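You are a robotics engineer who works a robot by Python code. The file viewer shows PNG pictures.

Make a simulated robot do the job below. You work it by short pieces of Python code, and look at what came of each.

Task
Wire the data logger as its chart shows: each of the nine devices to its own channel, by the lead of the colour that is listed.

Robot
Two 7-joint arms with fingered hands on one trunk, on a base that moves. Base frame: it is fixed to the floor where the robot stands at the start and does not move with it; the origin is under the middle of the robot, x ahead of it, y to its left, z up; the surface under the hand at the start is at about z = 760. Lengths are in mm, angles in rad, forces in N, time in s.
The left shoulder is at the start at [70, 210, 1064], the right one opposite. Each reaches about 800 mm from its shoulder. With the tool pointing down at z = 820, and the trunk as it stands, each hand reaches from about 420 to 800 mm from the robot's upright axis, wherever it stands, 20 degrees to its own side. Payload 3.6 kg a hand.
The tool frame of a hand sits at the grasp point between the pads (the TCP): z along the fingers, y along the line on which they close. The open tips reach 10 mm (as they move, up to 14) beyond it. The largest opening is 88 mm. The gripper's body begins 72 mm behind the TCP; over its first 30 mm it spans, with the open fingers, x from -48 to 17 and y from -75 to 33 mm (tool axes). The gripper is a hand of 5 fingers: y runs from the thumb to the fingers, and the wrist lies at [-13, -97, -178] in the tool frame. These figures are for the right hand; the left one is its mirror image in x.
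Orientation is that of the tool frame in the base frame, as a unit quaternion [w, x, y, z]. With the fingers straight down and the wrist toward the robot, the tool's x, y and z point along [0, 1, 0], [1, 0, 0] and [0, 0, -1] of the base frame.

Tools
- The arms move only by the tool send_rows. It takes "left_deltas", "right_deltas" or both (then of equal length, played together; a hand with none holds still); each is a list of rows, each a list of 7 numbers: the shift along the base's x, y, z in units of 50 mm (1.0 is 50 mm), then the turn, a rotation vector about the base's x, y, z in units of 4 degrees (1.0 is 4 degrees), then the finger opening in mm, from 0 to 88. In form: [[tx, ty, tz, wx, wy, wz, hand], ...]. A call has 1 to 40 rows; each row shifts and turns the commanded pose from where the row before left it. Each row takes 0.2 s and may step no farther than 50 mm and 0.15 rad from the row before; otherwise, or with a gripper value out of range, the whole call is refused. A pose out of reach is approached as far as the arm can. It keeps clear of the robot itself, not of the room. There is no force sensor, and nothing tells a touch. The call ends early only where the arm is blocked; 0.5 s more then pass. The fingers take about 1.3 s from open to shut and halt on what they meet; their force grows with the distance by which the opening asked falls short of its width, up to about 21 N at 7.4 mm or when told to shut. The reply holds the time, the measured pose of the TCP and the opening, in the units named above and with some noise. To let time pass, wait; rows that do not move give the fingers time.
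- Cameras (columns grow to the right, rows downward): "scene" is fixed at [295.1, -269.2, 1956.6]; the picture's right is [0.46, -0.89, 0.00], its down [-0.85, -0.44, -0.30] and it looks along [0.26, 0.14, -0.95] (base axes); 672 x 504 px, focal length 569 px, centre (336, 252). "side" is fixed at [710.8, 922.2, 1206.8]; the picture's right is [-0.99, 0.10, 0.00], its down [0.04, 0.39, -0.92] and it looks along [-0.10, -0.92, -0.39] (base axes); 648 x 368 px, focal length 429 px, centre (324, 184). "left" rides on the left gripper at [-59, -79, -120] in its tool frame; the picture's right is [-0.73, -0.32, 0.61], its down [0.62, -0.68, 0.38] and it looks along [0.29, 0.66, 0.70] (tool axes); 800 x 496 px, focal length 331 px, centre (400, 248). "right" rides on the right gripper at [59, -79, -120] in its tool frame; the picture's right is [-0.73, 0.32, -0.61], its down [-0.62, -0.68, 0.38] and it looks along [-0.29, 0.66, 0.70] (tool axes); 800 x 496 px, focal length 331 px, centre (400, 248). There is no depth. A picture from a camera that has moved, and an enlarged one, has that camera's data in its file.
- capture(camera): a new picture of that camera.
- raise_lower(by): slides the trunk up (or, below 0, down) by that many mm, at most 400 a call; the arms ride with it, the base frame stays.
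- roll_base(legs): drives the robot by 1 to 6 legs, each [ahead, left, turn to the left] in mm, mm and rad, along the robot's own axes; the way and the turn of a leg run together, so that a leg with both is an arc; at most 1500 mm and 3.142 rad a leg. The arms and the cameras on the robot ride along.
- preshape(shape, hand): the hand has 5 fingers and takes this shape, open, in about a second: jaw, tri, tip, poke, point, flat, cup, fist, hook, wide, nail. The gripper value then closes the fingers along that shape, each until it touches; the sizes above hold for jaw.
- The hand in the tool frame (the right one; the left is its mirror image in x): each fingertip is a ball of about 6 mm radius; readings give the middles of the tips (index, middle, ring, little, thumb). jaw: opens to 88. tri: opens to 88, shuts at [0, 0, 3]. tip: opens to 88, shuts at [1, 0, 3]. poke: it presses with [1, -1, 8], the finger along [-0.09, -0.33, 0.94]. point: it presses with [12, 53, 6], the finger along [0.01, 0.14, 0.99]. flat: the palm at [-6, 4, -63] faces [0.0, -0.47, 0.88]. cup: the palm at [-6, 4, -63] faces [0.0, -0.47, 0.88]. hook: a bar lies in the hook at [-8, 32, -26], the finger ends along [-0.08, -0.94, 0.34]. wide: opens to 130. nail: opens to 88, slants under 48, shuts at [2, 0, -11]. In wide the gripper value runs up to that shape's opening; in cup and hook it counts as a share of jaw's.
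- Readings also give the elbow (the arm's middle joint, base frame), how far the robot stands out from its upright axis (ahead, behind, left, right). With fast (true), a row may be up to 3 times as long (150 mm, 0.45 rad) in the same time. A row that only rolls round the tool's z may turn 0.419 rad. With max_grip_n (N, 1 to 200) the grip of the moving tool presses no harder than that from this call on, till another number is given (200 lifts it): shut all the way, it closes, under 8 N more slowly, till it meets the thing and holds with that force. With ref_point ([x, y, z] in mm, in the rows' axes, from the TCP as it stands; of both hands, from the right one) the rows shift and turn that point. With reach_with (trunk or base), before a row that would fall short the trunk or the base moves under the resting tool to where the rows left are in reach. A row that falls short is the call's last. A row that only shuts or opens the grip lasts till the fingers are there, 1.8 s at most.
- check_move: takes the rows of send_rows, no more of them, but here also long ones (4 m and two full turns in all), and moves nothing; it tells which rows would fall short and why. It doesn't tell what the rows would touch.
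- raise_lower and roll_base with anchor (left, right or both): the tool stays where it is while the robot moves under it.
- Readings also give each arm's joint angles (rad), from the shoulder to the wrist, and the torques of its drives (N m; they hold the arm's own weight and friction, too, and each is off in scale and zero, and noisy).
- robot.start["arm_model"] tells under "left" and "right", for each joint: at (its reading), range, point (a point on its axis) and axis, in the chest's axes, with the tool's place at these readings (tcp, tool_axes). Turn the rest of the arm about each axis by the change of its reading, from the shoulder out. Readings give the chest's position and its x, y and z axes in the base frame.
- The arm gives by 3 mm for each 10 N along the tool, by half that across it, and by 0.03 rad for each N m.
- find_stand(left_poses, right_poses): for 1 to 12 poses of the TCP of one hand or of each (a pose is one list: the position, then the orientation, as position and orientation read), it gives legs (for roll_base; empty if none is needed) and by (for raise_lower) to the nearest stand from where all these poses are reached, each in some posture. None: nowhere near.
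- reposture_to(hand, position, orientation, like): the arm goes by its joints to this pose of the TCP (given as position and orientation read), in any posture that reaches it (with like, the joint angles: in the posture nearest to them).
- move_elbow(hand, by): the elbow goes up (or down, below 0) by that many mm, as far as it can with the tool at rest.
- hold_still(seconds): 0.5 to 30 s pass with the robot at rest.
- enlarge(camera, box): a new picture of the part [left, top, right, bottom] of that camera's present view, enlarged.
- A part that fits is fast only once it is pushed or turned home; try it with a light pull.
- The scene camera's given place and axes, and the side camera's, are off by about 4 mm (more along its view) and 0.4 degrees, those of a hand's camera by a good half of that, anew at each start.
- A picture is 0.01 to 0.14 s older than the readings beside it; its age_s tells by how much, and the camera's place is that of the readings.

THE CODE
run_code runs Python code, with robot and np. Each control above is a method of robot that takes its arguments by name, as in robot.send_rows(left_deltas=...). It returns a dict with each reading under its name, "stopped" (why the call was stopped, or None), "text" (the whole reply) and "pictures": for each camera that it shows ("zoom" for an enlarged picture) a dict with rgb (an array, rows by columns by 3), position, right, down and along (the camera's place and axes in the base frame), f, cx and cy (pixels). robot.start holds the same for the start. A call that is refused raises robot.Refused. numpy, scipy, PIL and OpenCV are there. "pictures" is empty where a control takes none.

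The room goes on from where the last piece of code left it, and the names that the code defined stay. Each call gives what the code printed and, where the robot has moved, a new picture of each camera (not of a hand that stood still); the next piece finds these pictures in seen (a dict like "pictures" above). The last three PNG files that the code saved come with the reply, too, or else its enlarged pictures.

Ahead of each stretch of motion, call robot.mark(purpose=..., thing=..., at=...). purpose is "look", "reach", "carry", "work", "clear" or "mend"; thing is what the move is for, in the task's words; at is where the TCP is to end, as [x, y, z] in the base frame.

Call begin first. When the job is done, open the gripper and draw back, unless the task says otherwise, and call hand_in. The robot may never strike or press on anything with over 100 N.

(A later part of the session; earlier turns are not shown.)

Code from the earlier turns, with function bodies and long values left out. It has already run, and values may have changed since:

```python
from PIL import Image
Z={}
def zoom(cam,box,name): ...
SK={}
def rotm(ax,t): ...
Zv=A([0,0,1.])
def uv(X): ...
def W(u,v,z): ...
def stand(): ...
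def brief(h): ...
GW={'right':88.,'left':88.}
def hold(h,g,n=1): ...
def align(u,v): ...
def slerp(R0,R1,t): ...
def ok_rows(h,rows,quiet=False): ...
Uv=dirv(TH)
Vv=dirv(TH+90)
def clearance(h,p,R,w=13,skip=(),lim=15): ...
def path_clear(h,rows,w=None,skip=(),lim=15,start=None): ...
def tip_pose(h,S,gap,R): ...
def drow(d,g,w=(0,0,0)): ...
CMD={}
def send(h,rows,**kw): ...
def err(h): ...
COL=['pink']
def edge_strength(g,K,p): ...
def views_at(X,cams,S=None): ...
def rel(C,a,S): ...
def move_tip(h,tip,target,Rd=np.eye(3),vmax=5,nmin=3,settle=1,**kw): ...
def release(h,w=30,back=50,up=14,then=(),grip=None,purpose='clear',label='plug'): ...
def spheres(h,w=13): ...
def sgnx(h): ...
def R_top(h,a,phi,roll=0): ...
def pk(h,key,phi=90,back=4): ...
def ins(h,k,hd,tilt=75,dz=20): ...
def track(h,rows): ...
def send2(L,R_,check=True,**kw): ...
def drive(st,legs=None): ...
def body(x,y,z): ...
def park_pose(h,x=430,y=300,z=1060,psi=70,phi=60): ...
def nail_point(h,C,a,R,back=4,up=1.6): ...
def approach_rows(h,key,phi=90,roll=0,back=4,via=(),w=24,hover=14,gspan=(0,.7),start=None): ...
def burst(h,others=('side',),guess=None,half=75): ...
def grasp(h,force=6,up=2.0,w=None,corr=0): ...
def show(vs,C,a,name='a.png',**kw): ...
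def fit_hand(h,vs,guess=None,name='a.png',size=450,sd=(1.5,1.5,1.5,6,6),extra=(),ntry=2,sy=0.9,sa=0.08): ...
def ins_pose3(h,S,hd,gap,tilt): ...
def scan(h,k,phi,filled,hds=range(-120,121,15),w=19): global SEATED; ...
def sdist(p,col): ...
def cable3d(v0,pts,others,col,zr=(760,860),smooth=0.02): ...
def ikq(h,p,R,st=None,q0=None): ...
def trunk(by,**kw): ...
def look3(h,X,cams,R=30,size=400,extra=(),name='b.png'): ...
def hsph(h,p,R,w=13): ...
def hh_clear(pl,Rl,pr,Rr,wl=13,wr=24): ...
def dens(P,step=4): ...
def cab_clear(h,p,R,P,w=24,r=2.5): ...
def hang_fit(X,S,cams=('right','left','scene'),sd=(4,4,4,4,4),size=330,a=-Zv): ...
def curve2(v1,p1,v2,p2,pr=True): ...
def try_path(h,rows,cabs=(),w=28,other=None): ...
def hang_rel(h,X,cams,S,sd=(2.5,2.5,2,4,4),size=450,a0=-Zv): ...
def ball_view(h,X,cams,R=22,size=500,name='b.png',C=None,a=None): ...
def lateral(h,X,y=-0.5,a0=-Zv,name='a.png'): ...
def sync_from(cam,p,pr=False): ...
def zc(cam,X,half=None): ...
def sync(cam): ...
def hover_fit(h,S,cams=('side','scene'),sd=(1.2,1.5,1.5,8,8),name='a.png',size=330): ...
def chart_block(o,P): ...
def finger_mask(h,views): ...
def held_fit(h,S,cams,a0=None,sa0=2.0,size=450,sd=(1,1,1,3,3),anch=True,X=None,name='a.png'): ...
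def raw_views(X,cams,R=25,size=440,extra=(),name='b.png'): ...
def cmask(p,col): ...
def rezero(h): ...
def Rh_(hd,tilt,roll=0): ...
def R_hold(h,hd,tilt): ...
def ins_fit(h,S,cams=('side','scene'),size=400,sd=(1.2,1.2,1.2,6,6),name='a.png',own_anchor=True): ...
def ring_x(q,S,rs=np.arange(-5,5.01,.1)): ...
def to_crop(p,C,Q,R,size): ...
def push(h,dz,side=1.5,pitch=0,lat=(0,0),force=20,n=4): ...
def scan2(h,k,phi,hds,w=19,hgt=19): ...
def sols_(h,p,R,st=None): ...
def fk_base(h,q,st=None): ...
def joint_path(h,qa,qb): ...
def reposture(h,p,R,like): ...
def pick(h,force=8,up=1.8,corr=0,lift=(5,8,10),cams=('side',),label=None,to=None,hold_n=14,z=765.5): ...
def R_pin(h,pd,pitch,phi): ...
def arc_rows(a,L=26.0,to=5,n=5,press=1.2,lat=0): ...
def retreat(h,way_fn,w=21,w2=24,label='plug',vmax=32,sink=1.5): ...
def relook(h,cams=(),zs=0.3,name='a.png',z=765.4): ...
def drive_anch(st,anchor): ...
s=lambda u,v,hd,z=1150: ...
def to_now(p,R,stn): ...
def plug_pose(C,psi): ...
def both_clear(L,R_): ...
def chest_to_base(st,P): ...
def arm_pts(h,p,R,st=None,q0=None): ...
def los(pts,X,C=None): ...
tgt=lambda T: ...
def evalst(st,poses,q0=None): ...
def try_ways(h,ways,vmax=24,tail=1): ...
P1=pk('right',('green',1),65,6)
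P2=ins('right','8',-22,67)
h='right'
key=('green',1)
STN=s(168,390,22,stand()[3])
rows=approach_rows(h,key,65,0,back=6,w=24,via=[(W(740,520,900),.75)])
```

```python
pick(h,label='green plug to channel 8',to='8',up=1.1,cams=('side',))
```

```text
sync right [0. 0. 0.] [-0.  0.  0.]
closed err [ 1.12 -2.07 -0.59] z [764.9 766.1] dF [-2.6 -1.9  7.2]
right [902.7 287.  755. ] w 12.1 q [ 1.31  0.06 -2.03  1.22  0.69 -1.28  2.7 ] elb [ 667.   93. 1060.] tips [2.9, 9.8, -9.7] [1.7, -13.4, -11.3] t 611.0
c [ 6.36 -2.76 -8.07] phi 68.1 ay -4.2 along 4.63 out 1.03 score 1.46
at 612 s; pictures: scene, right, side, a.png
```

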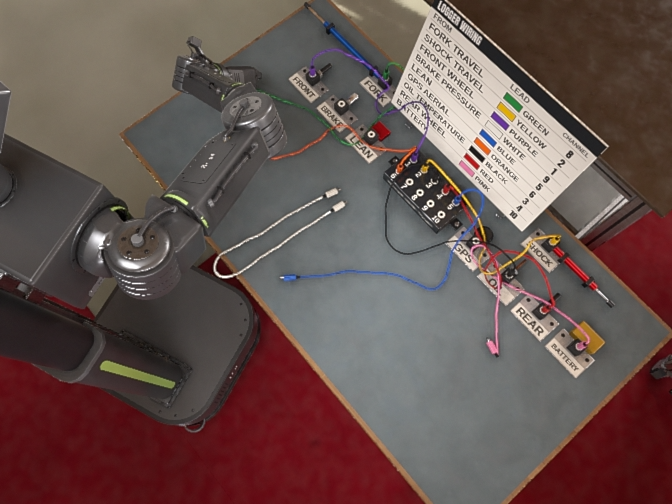

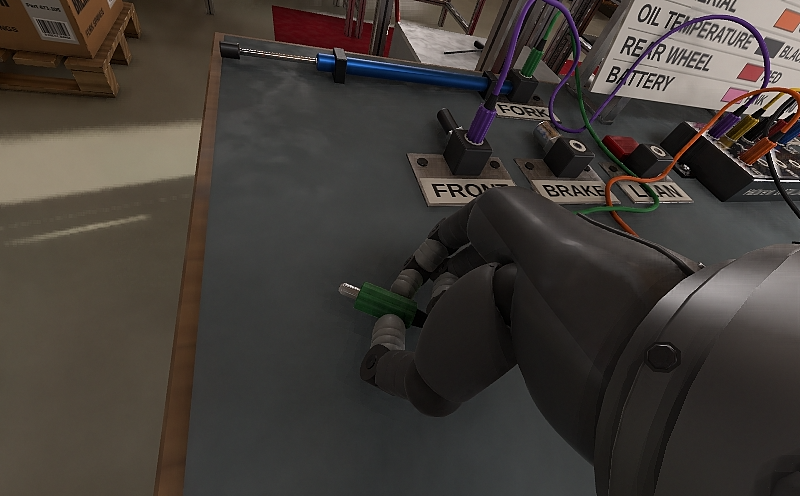

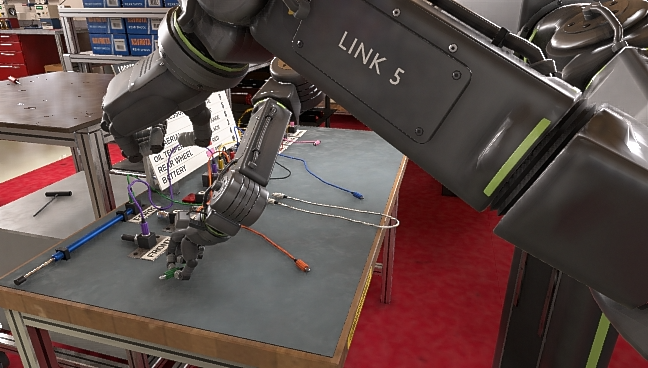

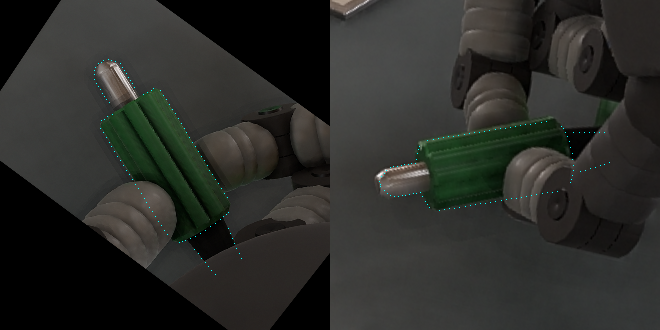

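```python
S=SK['8'];hd=-20
for c in [(185,150,8),(185,100,15),(170,150,15),(185,50,20),(185,200,5)]: print(c,evalst(s(*c,1151),[ins('right','8',hd,67),ins('right','8',0,67)]))
```

```text
(185, 150, 8) [([0.62, 0.48, -0.98, 1.49, -0.31, -0.63, -0.14], 0.0), ([0.65, 0.59, -0.97, 1.44, 0.37, -0.23, -0.81], 0.0)]
(185, 100, 15) [([0.59, 0.51, -0.96, 1.53, -0.37, -0.74, -0.06], 0.0), ([0.58, 0.62, -0.91, 1.51, 0.07, -0.32, -0.52], 0.0)]
(170, 150, 15) [([0.56, 0.61, -0.9, 1.54, -0.32, -0.64, -0.07], 0.0), ([0.56, 0.72, -0.87, 1.49, 0.29, -0.22, -0.7], 0.0)]
(185, 50, 20) [([0.6, 0.48, -0.97, 1.51, -0.41, -0.82, -0.01], 0.0), ([0.58, 0.61, -0.91, 1.53, -0.1, -0.41, -0.34], 0.0)]
(185, 200, 5) [([0.61, 0.53, -0.96, 1.49, -0.24, -0.54, -0.2], 0.0), ([0.7, 0.65, -1.04, 1.41, 0.71, -0.15, -1.09], 0.0)]
at 612 s; pictures: none, as the robot has not moved
```

```python
STN=s(185,110,15,stand()[3]);COL[0]='green';Ri=R_hold(h,hd,66)
p0,R0=CMD[h];Ry=rotm(Zv,np.radians(125+hd+7))@R0
pe_,Re_=to_now(W(715,175,900),slerp(rotm(Zv,np.radians(-7))@Ry,Ri,.8),STN);print(uv(pe_))
ways=[[(W(700,575,840),slerp(R0,Ry,.3)),(W(675,520,885),slerp(slerp(R0,Ry,.75),Re_,.15)),(pe_,Re_)]]
rows=try_ways(h,ways,tail=0)
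if rows:
    print(len(rows),path_clear(h,rows),both_clear([],rows))
    if both_clear([],rows)>60:
        send(h,rows);brief(h);drive(STN)
        held_fit(h,None,('side',),sd=(1.5,1.5,1.5,8,8),size=330)
        zoom('scene',[290,90,490,260],'z1');Image.fromarray(Z['z1']['rgb']).save('b.png')
```

```text
[688.5 513.1 900. ]
24 {} 200.8
right [828.9 219.7 898.9] w 7.2 q [ 1.8   0.45 -2.27  2.12  0.26 -1.19  1.03] elb [ 655.  -26. 1190.] tips [3.2, 8.1, -10.2] [3.2, -13.1, -12.3] t 618.0
stand [185.3 113.9] 14.9 1149.3 [array([-1.21, -1.33,  0.7 ]), array([-0.42, -1.74, -0.9 ])]
c [ 6.26 -2.22 -7.15] phi 64.9 ay -0.6 along 4.51 out 2.41 score 1.48
at 620 s; pictures: scene, right, left, side, a.png, z1.png, b.png
```

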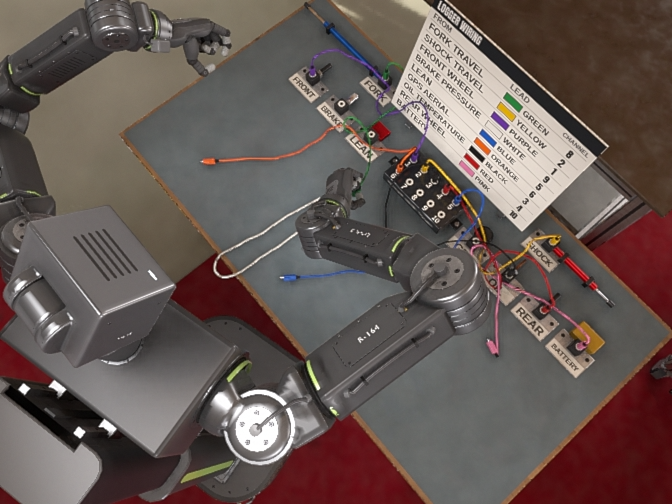

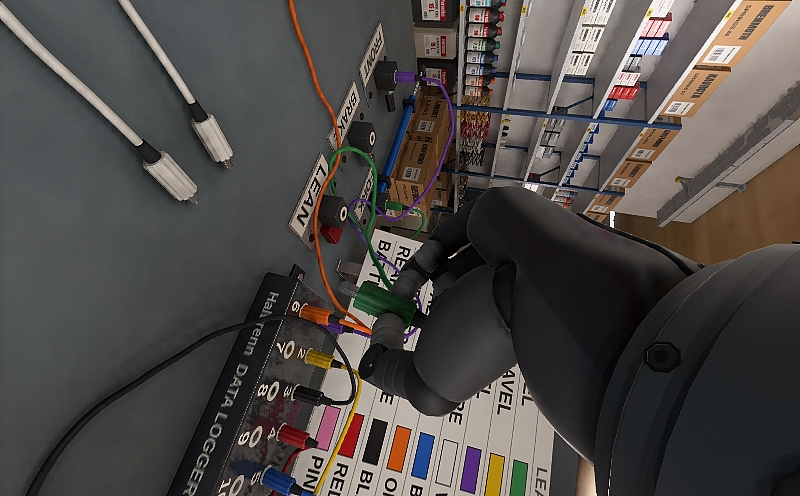

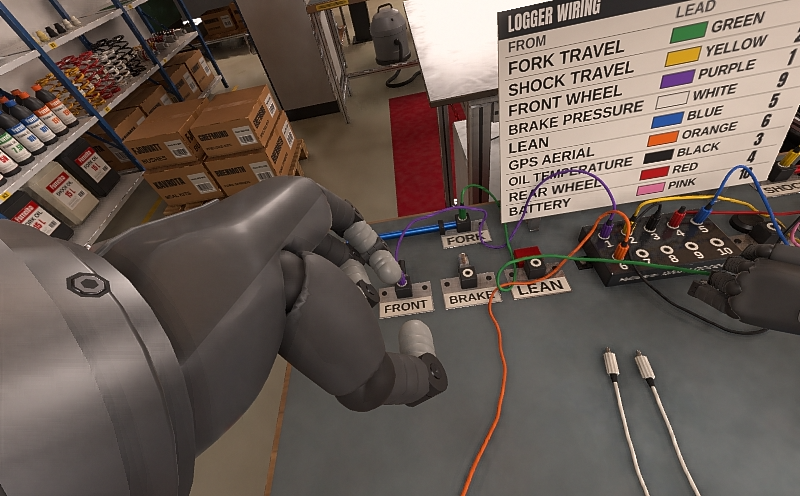

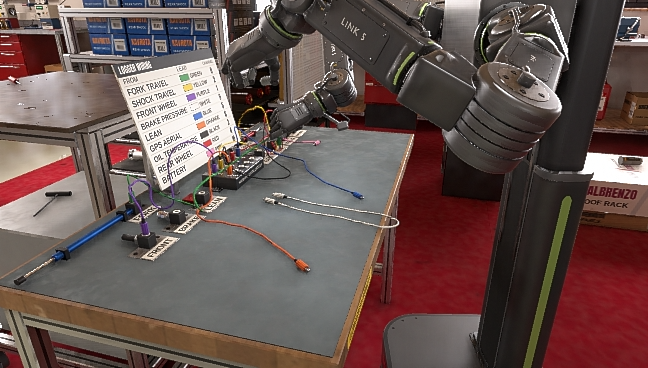

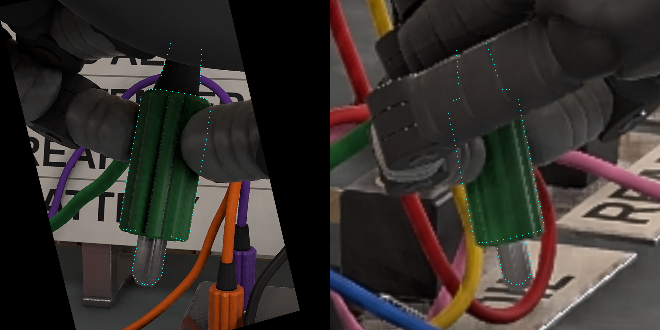

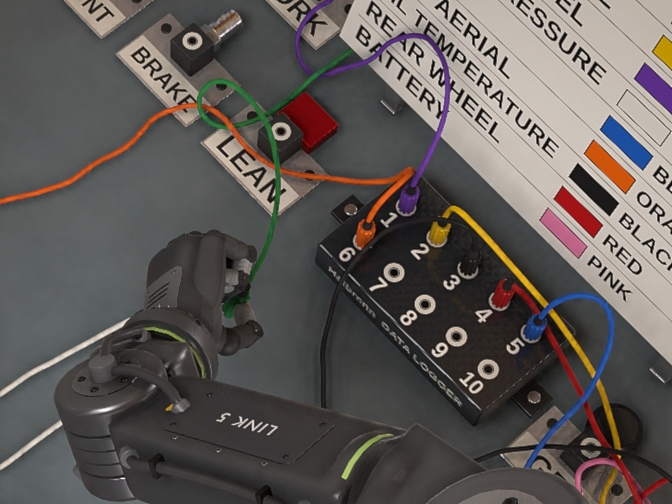

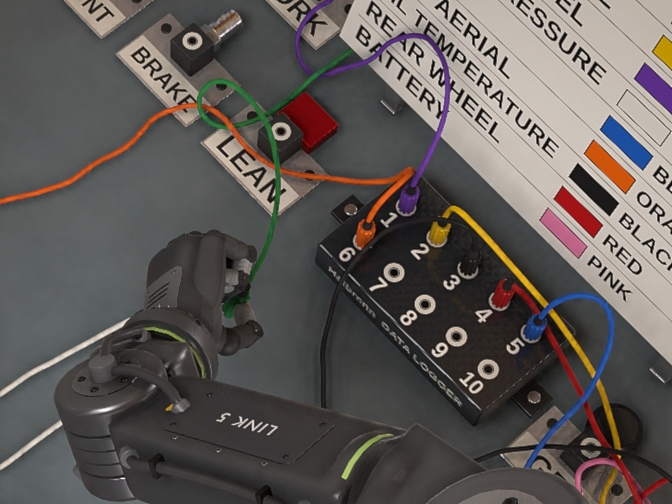

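```python
zoom('right',[300,120,420,260],'z2');zoom('left',[450,225,580,315],'z3');zoom('side',[160,170,240,230],'z4')
for n_,z_ in zip('abc',('z2','z3','z4')): Image.fromarray(np.clip((Z[z_]['rgb']/255.)**0.75*255,0,255).astype(np.uint8)).save(n_+'.png')
```

```text
at 620 s; pictures: a.png, b.png, c.png
```

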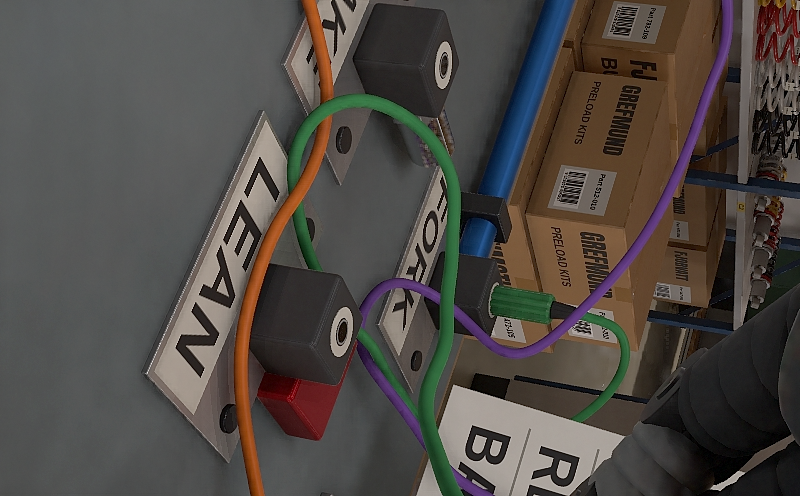

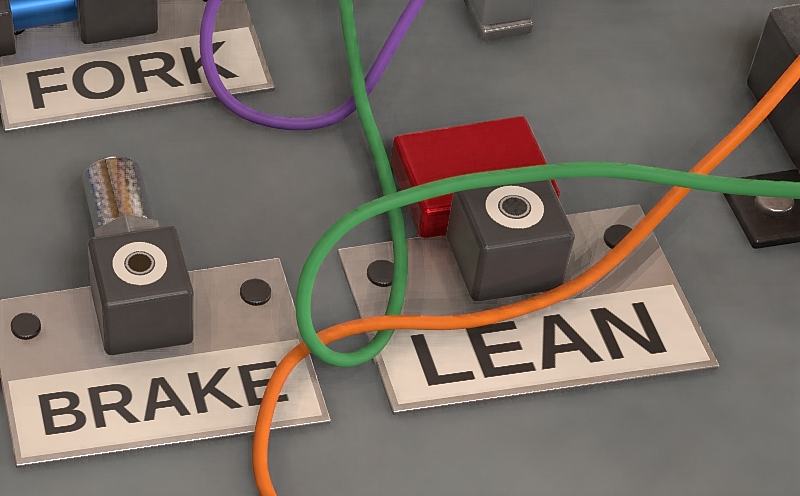

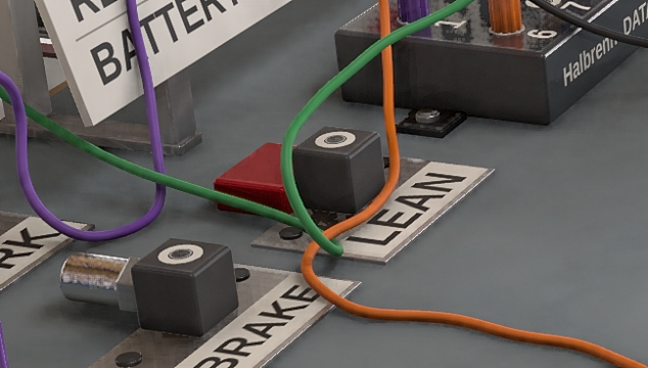

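```python
rezero(h);Ri=R_hold(h,hd,65);p0,R0=CMD[h]
way=[(W(680,130,885),slerp(R0,Ri,.4)),(W(668,82,868),slerp(R0,Ri,.7))]
rows=try_ways(h,[way],vmax=16)
if rows:
    print(len(rows),path_clear(h,rows));send(h,rows);brief(h)
    zoom('left',[450,225,760,400],'z3');Image.fromarray(Z['z3']['rgb']).save('a.png')
```

```text
sync right [0. 0. 0.] [-0. -0. -0.]
10 {}
right [ 651.3 -172.6  867.5] w 6.3 q [-0.05  0.48 -0.55  2.35 -0.33 -1.07 -0.5 ] elb [ 255. -311.  863.] tips [3.2, 8.1, -10.2] [3.5, -11.6, -12.4] t 625.3
at 625 s; pictures: scene, right, side, z3.png, a.png
```

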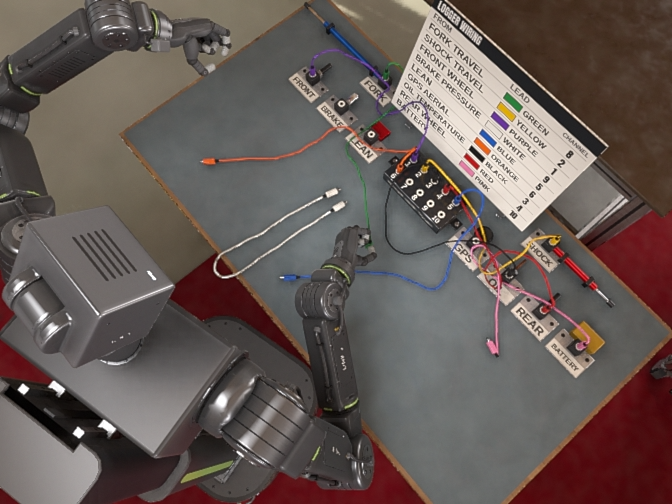

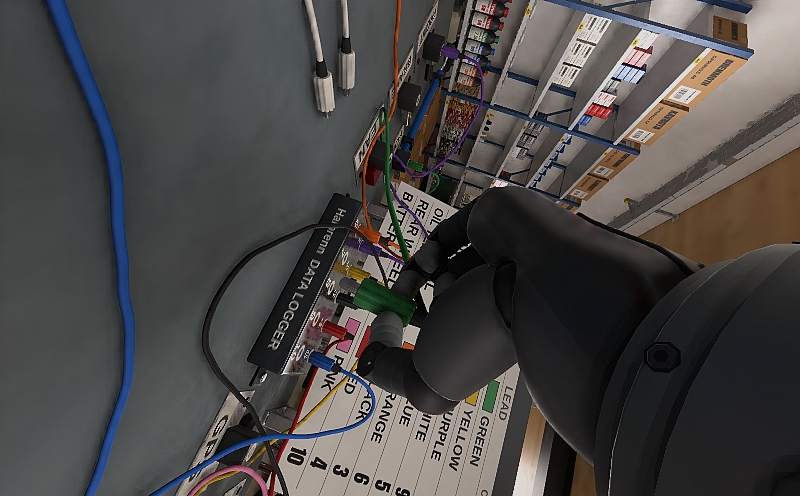

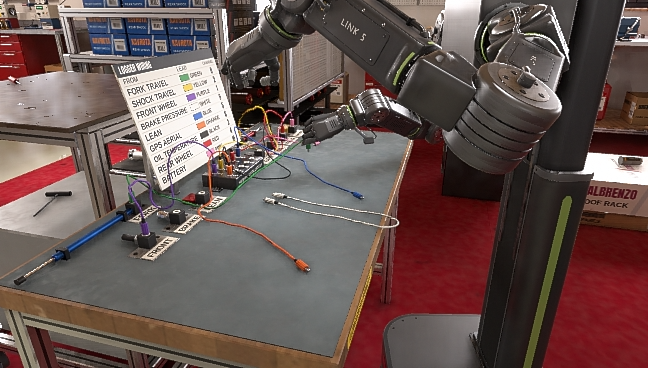

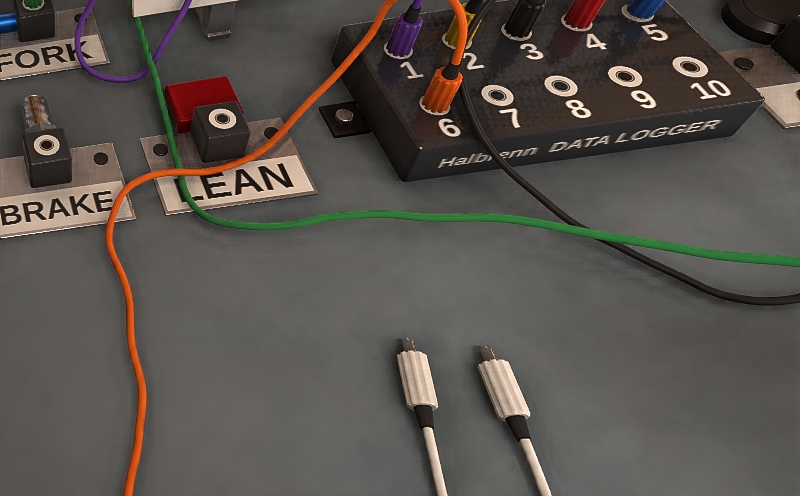

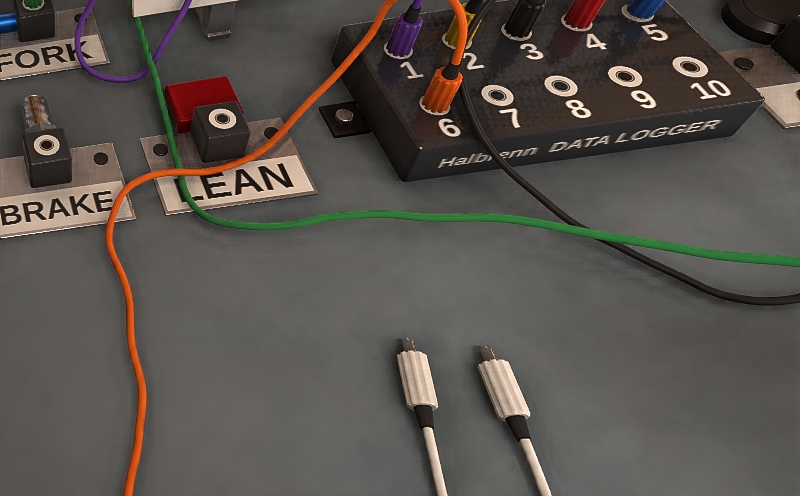

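```python
held_fit(h,None,('side',),sd=(1.2,1.2,1.2,6,6),size=330,name='c.png')
Ri=R_hold(h,hd,68);pe=tip_pose(h,S,7,Ri)
way=[(tip_pose(h,S-Uv*95-Vv*18,26,Ri),Ri),(tip_pose(h,S-Uv*30-Vv*5,14,Ri),Ri),(pe,Ri)]
rows=try_ways(h,[way],vmax=18)
if rows:
    print(len(rows),path_clear(h,rows),clearance(h,tip_pose(h,S,-11,Ri),Ri,lim=25));send(h,rows);brief(h);print(err(h))
    d,a=ins_fit(h,S,cams=('side',))
    raw_views(S+Zv*16,['right','side','scene'],R=45,size=560,extra=[S])
```

```text
c [ 6.41 -0.94 -6.64] phi 64.8 ay 2.3 along 4.79 out 2.91 score 1.39
14 {'plug6': (13.8, 2, 12)} {'logger': (10.0, 0), 'plug6': (9.0, 2)}
right [ 834.  -215.1  824.6] w 5.7 q [ 0.4   0.35 -0.57  1.6  -0.22 -0.72 -0.56] elb [ 382. -290.  882.] tips [3.2, 8.1, -10.2] [1.9, -12.3, -12.2] t 628.4
(array([ 1.43, -2.59, -0.73]), array([-0.39, -0.17, -0.35]))
own ring [ 0.5 -1.2  1.3] 0.37;  ring side [-0. -0.  0.] 0.83;
c [ 6.03 -1.92 -6.94] phi 73.4 ay -6.6 along 4.5 out 3.07 score 1.17
tip-socket [-4.14 -4.38  5.79] tilt [-10.7  -5.2]
at 628 s; pictures: scene, right, side, c.png, a.png, b.png
```

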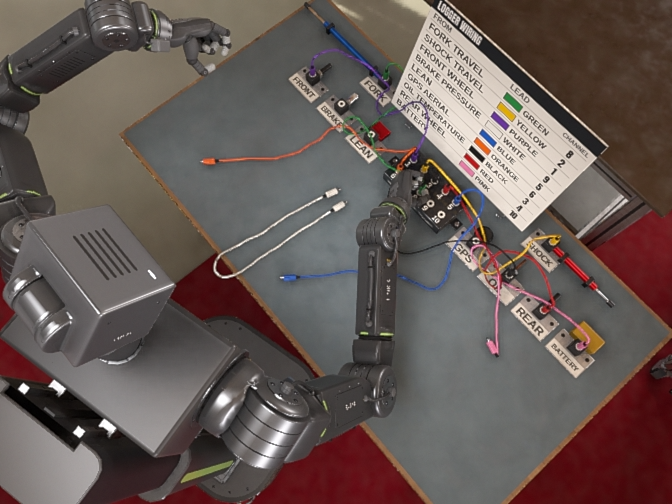

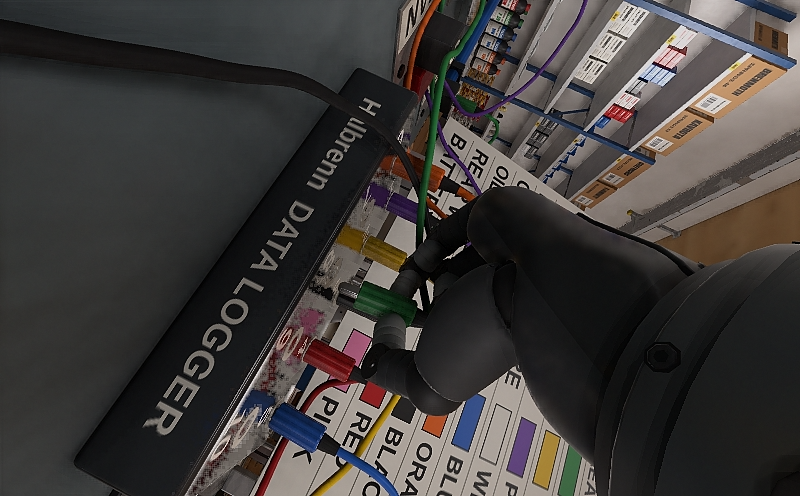

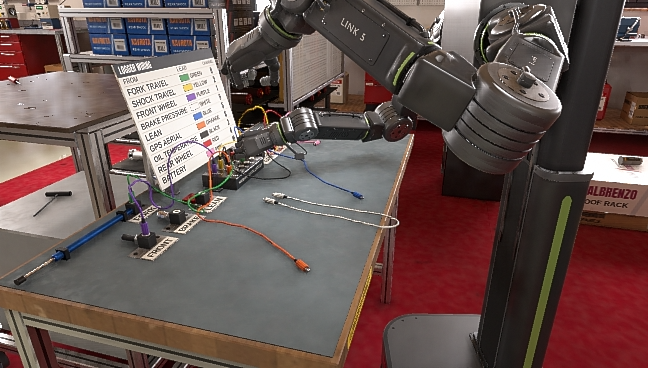

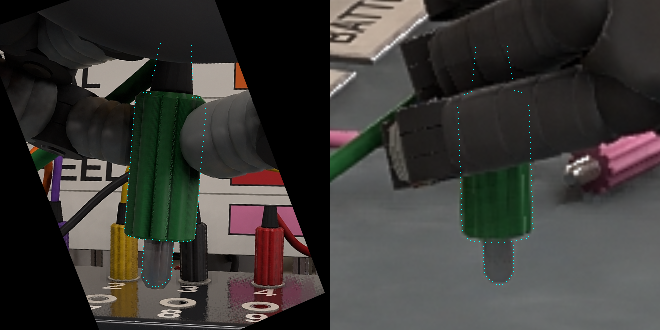

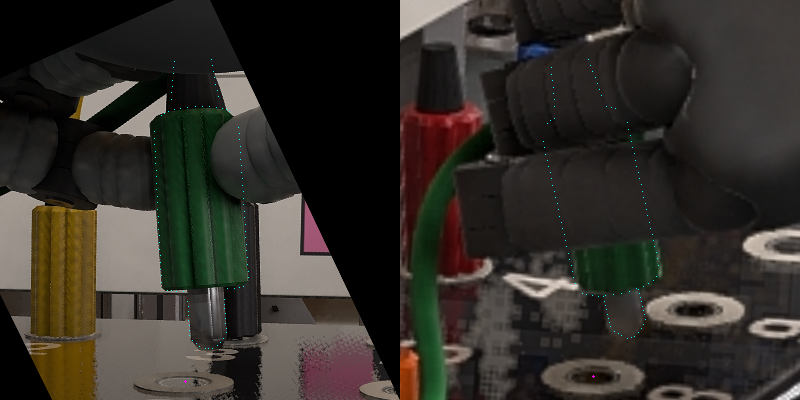

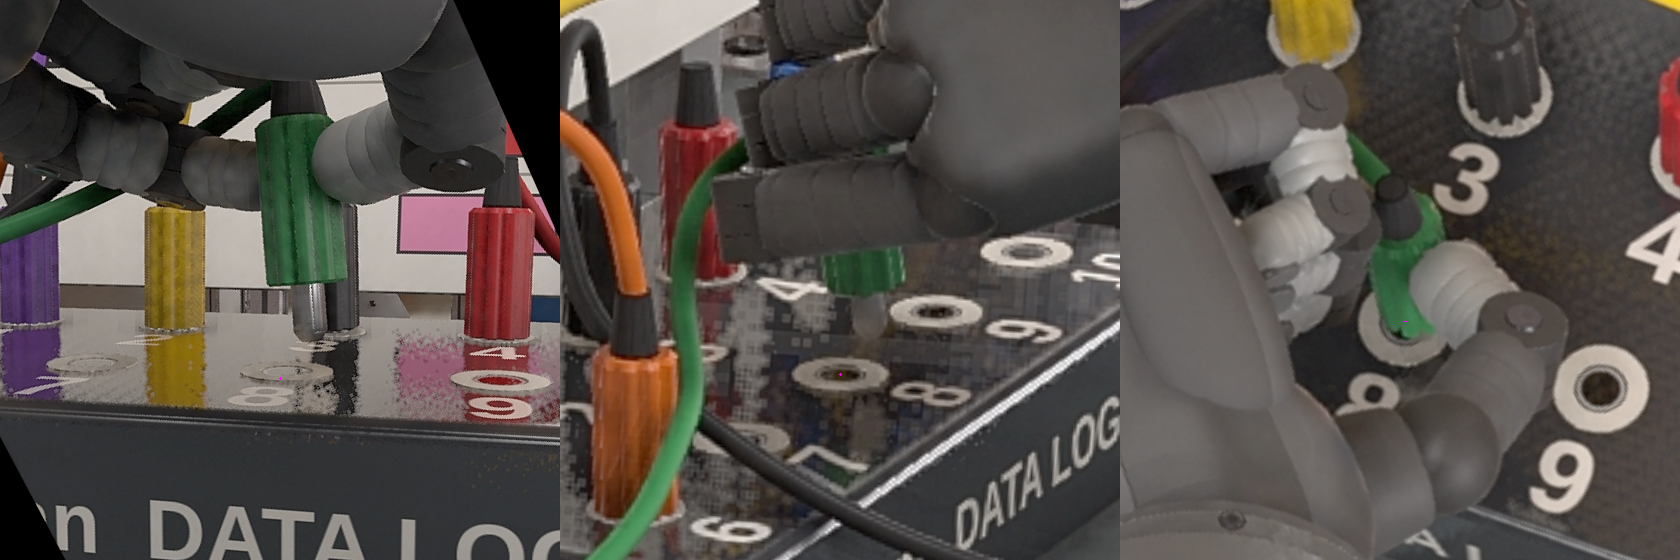

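```python
Rd=slerp(np.eye(3),align(a,-Zv),0.55);Rn=Rd@CMD[h][1]
print(clearance(h,tip_pose(h,S,-11,Rn),Rn,lim=25))
move_tip(h,S+Uv*-3.5+Vv*-4.4+Zv*5.8,S+Zv*2.8,Rd,vmax=3,nmin=3,settle=1);brief(h);print(err(h))
d,a=ins_fit(h,S,cams=('side',),sd=(1.2,1.2,1.2,5,5))
raw_views(S+Zv*14,['right','side'],R=28,size=620,extra=[S])
```

```text
{'table': (15.1, 27), 'logger': (9.5, 17), 'plug6': (7.5, 2)}
right [ 835.5 -211.7  822.5] w 5.8 q [ 0.33  0.3  -0.51  1.57 -0.4  -0.57 -0.47] elb [ 368. -276.  874.] tips [3.2, 8.1, -10.2] [1.9, -12.3, -12.2] t 629.7
(array([ 1.03, -1.75, -0.99]), array([-0.5 ,  0.07, -0.21]))
own ring [ 0.1 -0.4  0.4] 0.33;  ring side [-0.1 -0.   0. ] 0.75;
c [ 6.88 -2.47 -7.97] phi 65.0 ay -3.1 along 5.3 out 1.09 score 1.37
tip-socket [ 1.46 -0.83  2.75] tilt [ 4.1 -2.2]
at 630 s; pictures: scene, right, side, a.png, b.png
```

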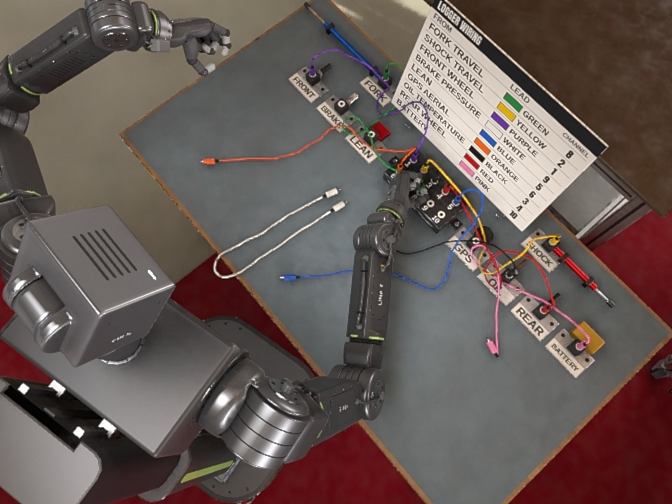

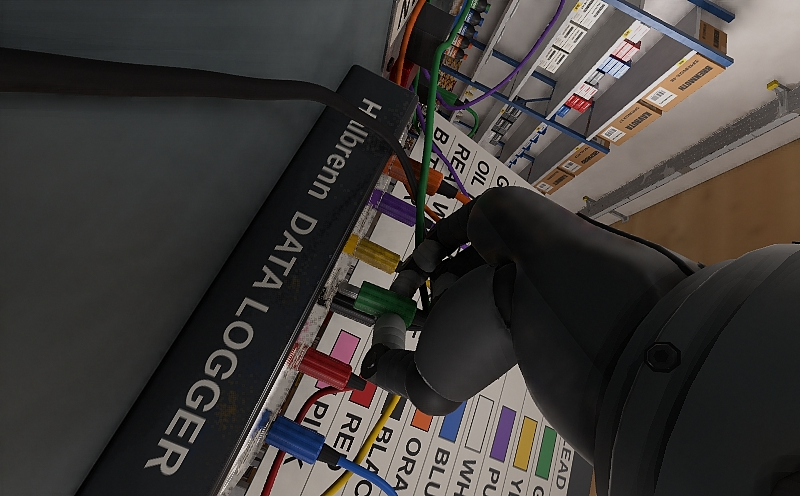

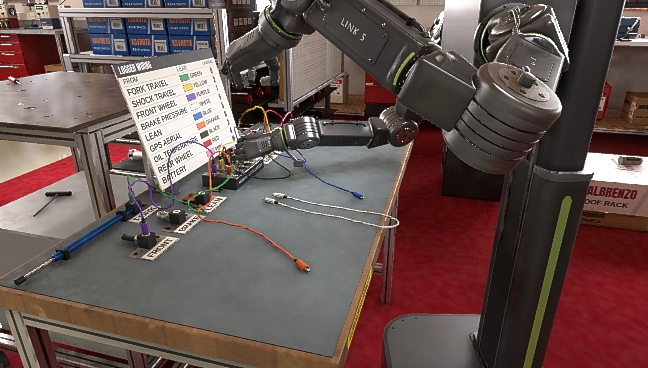

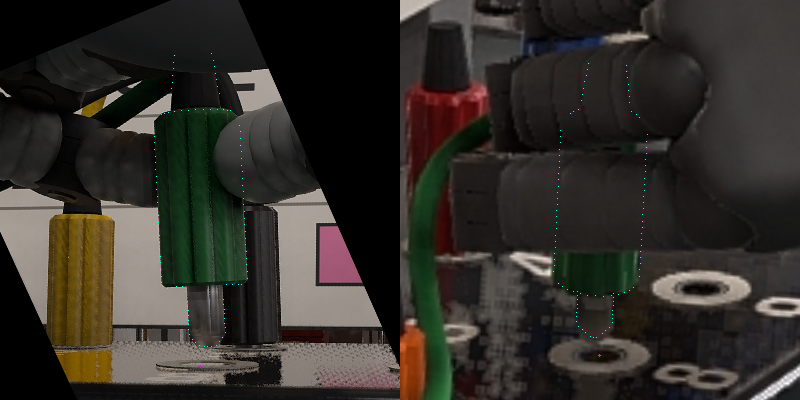

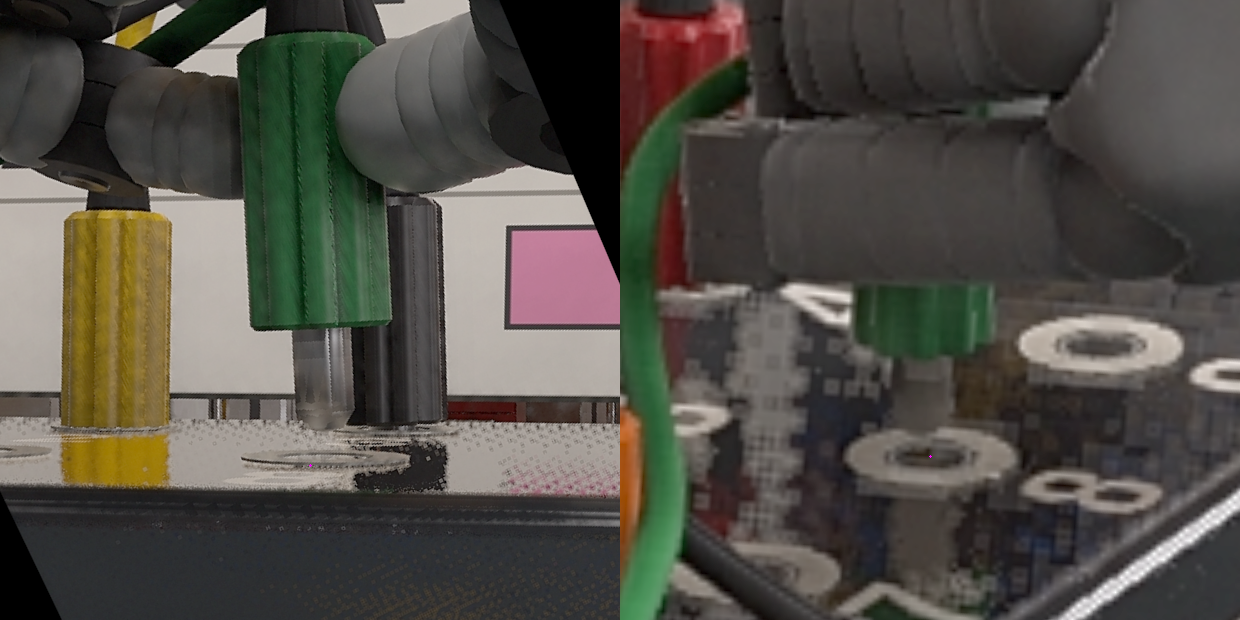

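```python
robot.mark(purpose='work',thing='green plug into channel 8',at=(CMD[h][0]-Zv*12).tolist())
send(h,[drow(-Uv*0.8-Vv*0.2-Zv*1.2,0),drow(-Zv*1.8,0),drow(-Zv*1.8,0),drow(-Zv*1.6,0)]+hold(h,0,1));print(err(h));brief(h)
vs=raw_views(S+Zv*14,['right','side'],R=28,size=620,extra=[S,S+Zv*26])
```

```text
(array([ 0.45, -1.46,  1.01]), array([-0.49, -0.1 , -0.31]))
right [ 834.1 -211.3  818.1] w 5.8 q [ 0.33  0.29 -0.51  1.55 -0.42 -0.56 -0.46] elb [ 366. -273.  870.] tips [6.7, 8.5, -9.9] [2.8, -10.9, -12.3] t 631.3
at 632 s; pictures: scene, right, side, b.png
```

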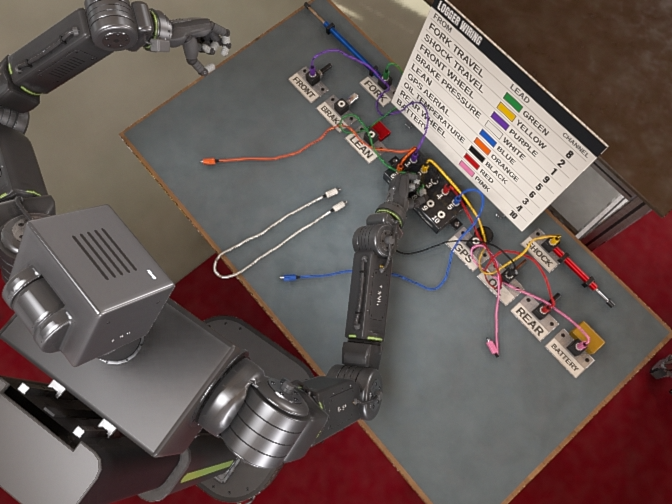

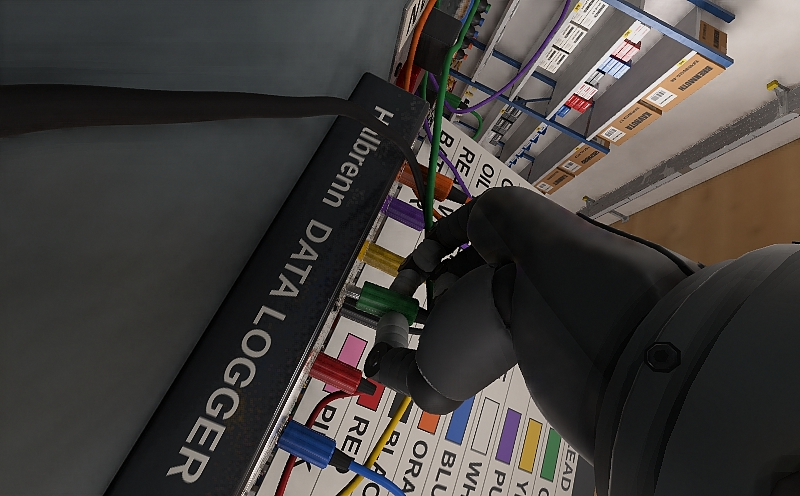

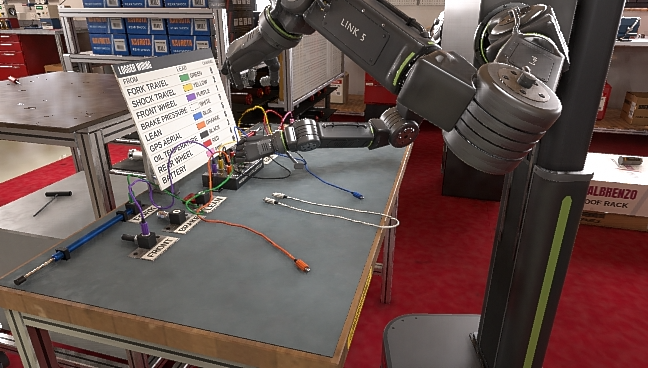

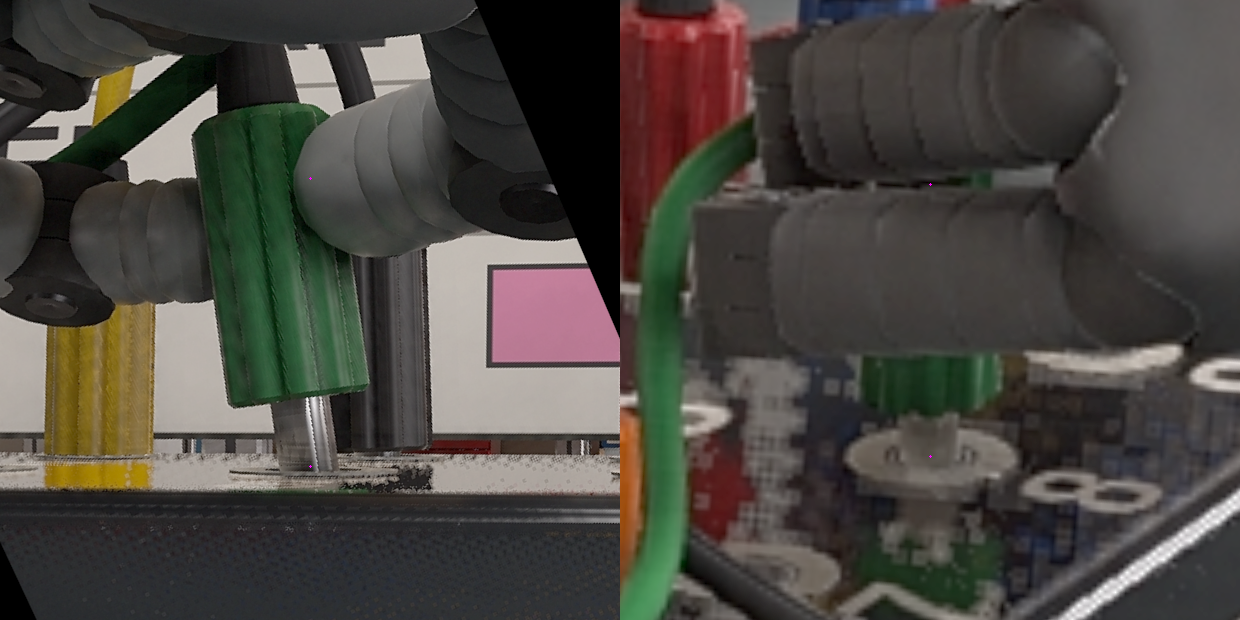

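```python
send(h,[drow(Uv*0.5-Vv*1.8-Zv*0.3,0)]*2)
push(h,8.0,side=0,lat=(0.1,-1.2),n=4,force=18)
vs=raw_views(S+Zv*14,['right','side'],R=28,size=620,extra=[S,S+Zv*26]);brief(h)
```

```text
dF [3.6 1.7 7.2] [ 0.71 -1.3   3.31]
right [ 833.4 -216.1  810.5] w 5.7 q [ 0.32  0.29 -0.5   1.54 -0.42 -0.53 -0.46] elb [ 369. -270.  870.] tips [3.0, 9.0, -9.7] [1.5, -10.3, -12.2] t 634.0
at 634 s; pictures: scene, right, side, b.png
```

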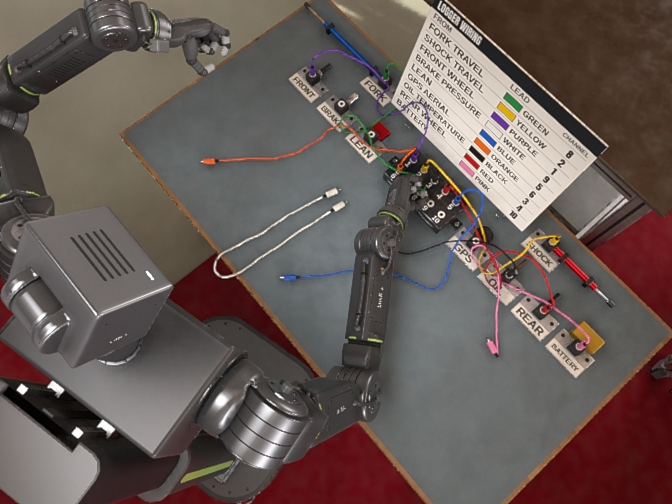

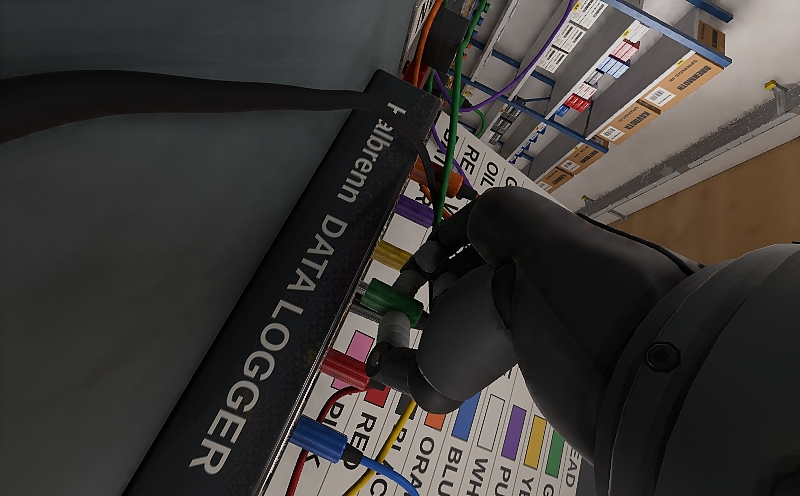

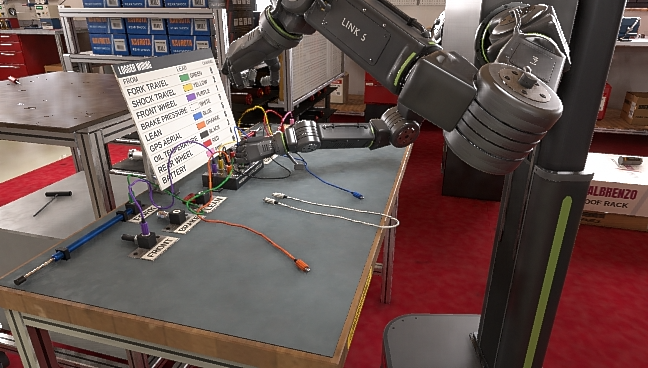

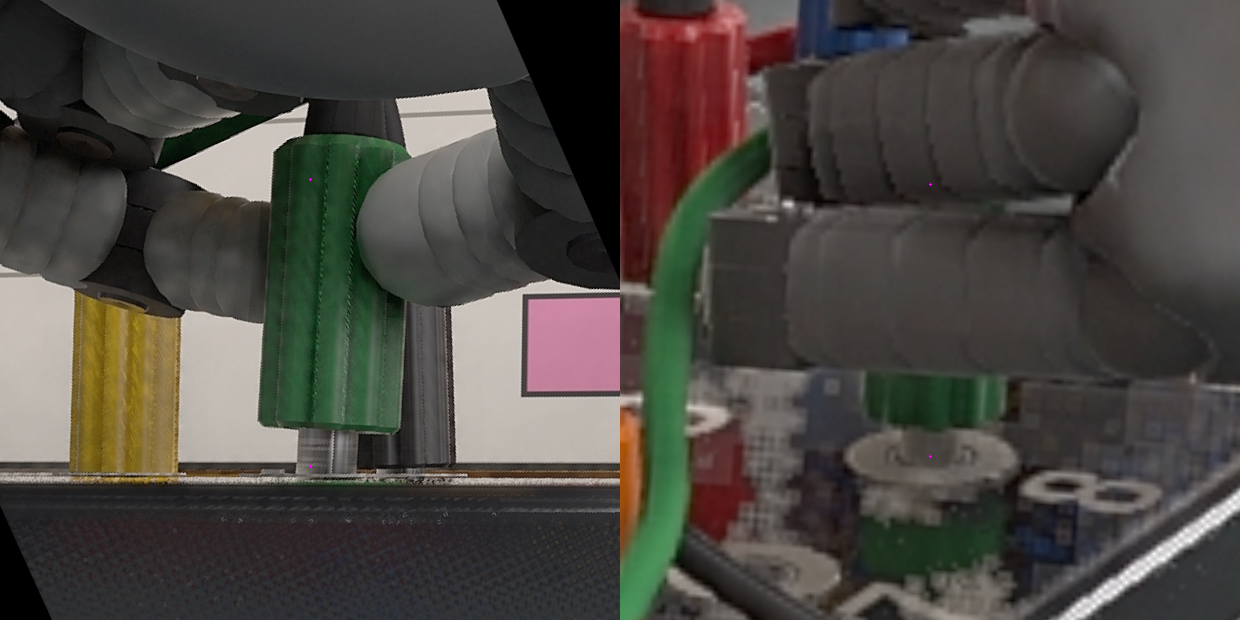

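```python
push(h,6.3,side=0,lat=(0.7,0.9),n=3,force=18)
vs=raw_views(S+Zv*14,['right','side'],R=28,size=620,extra=[S,S+Zv*26]);brief(h)
```

```text
dF [-1.2  0.2  3.1] [ 1.62 -0.67  4.71]
right [ 832.7 -214.2  805.6] w 6.2 q [ 0.32  0.28 -0.49  1.51 -0.44 -0.51 -0.45] elb [ 364. -271.  870.] tips [3.0, 9.0, -9.7] [0.0, -9.7, -13.4] t 635.1
at 635 s; pictures: scene, right, side, b.png
```

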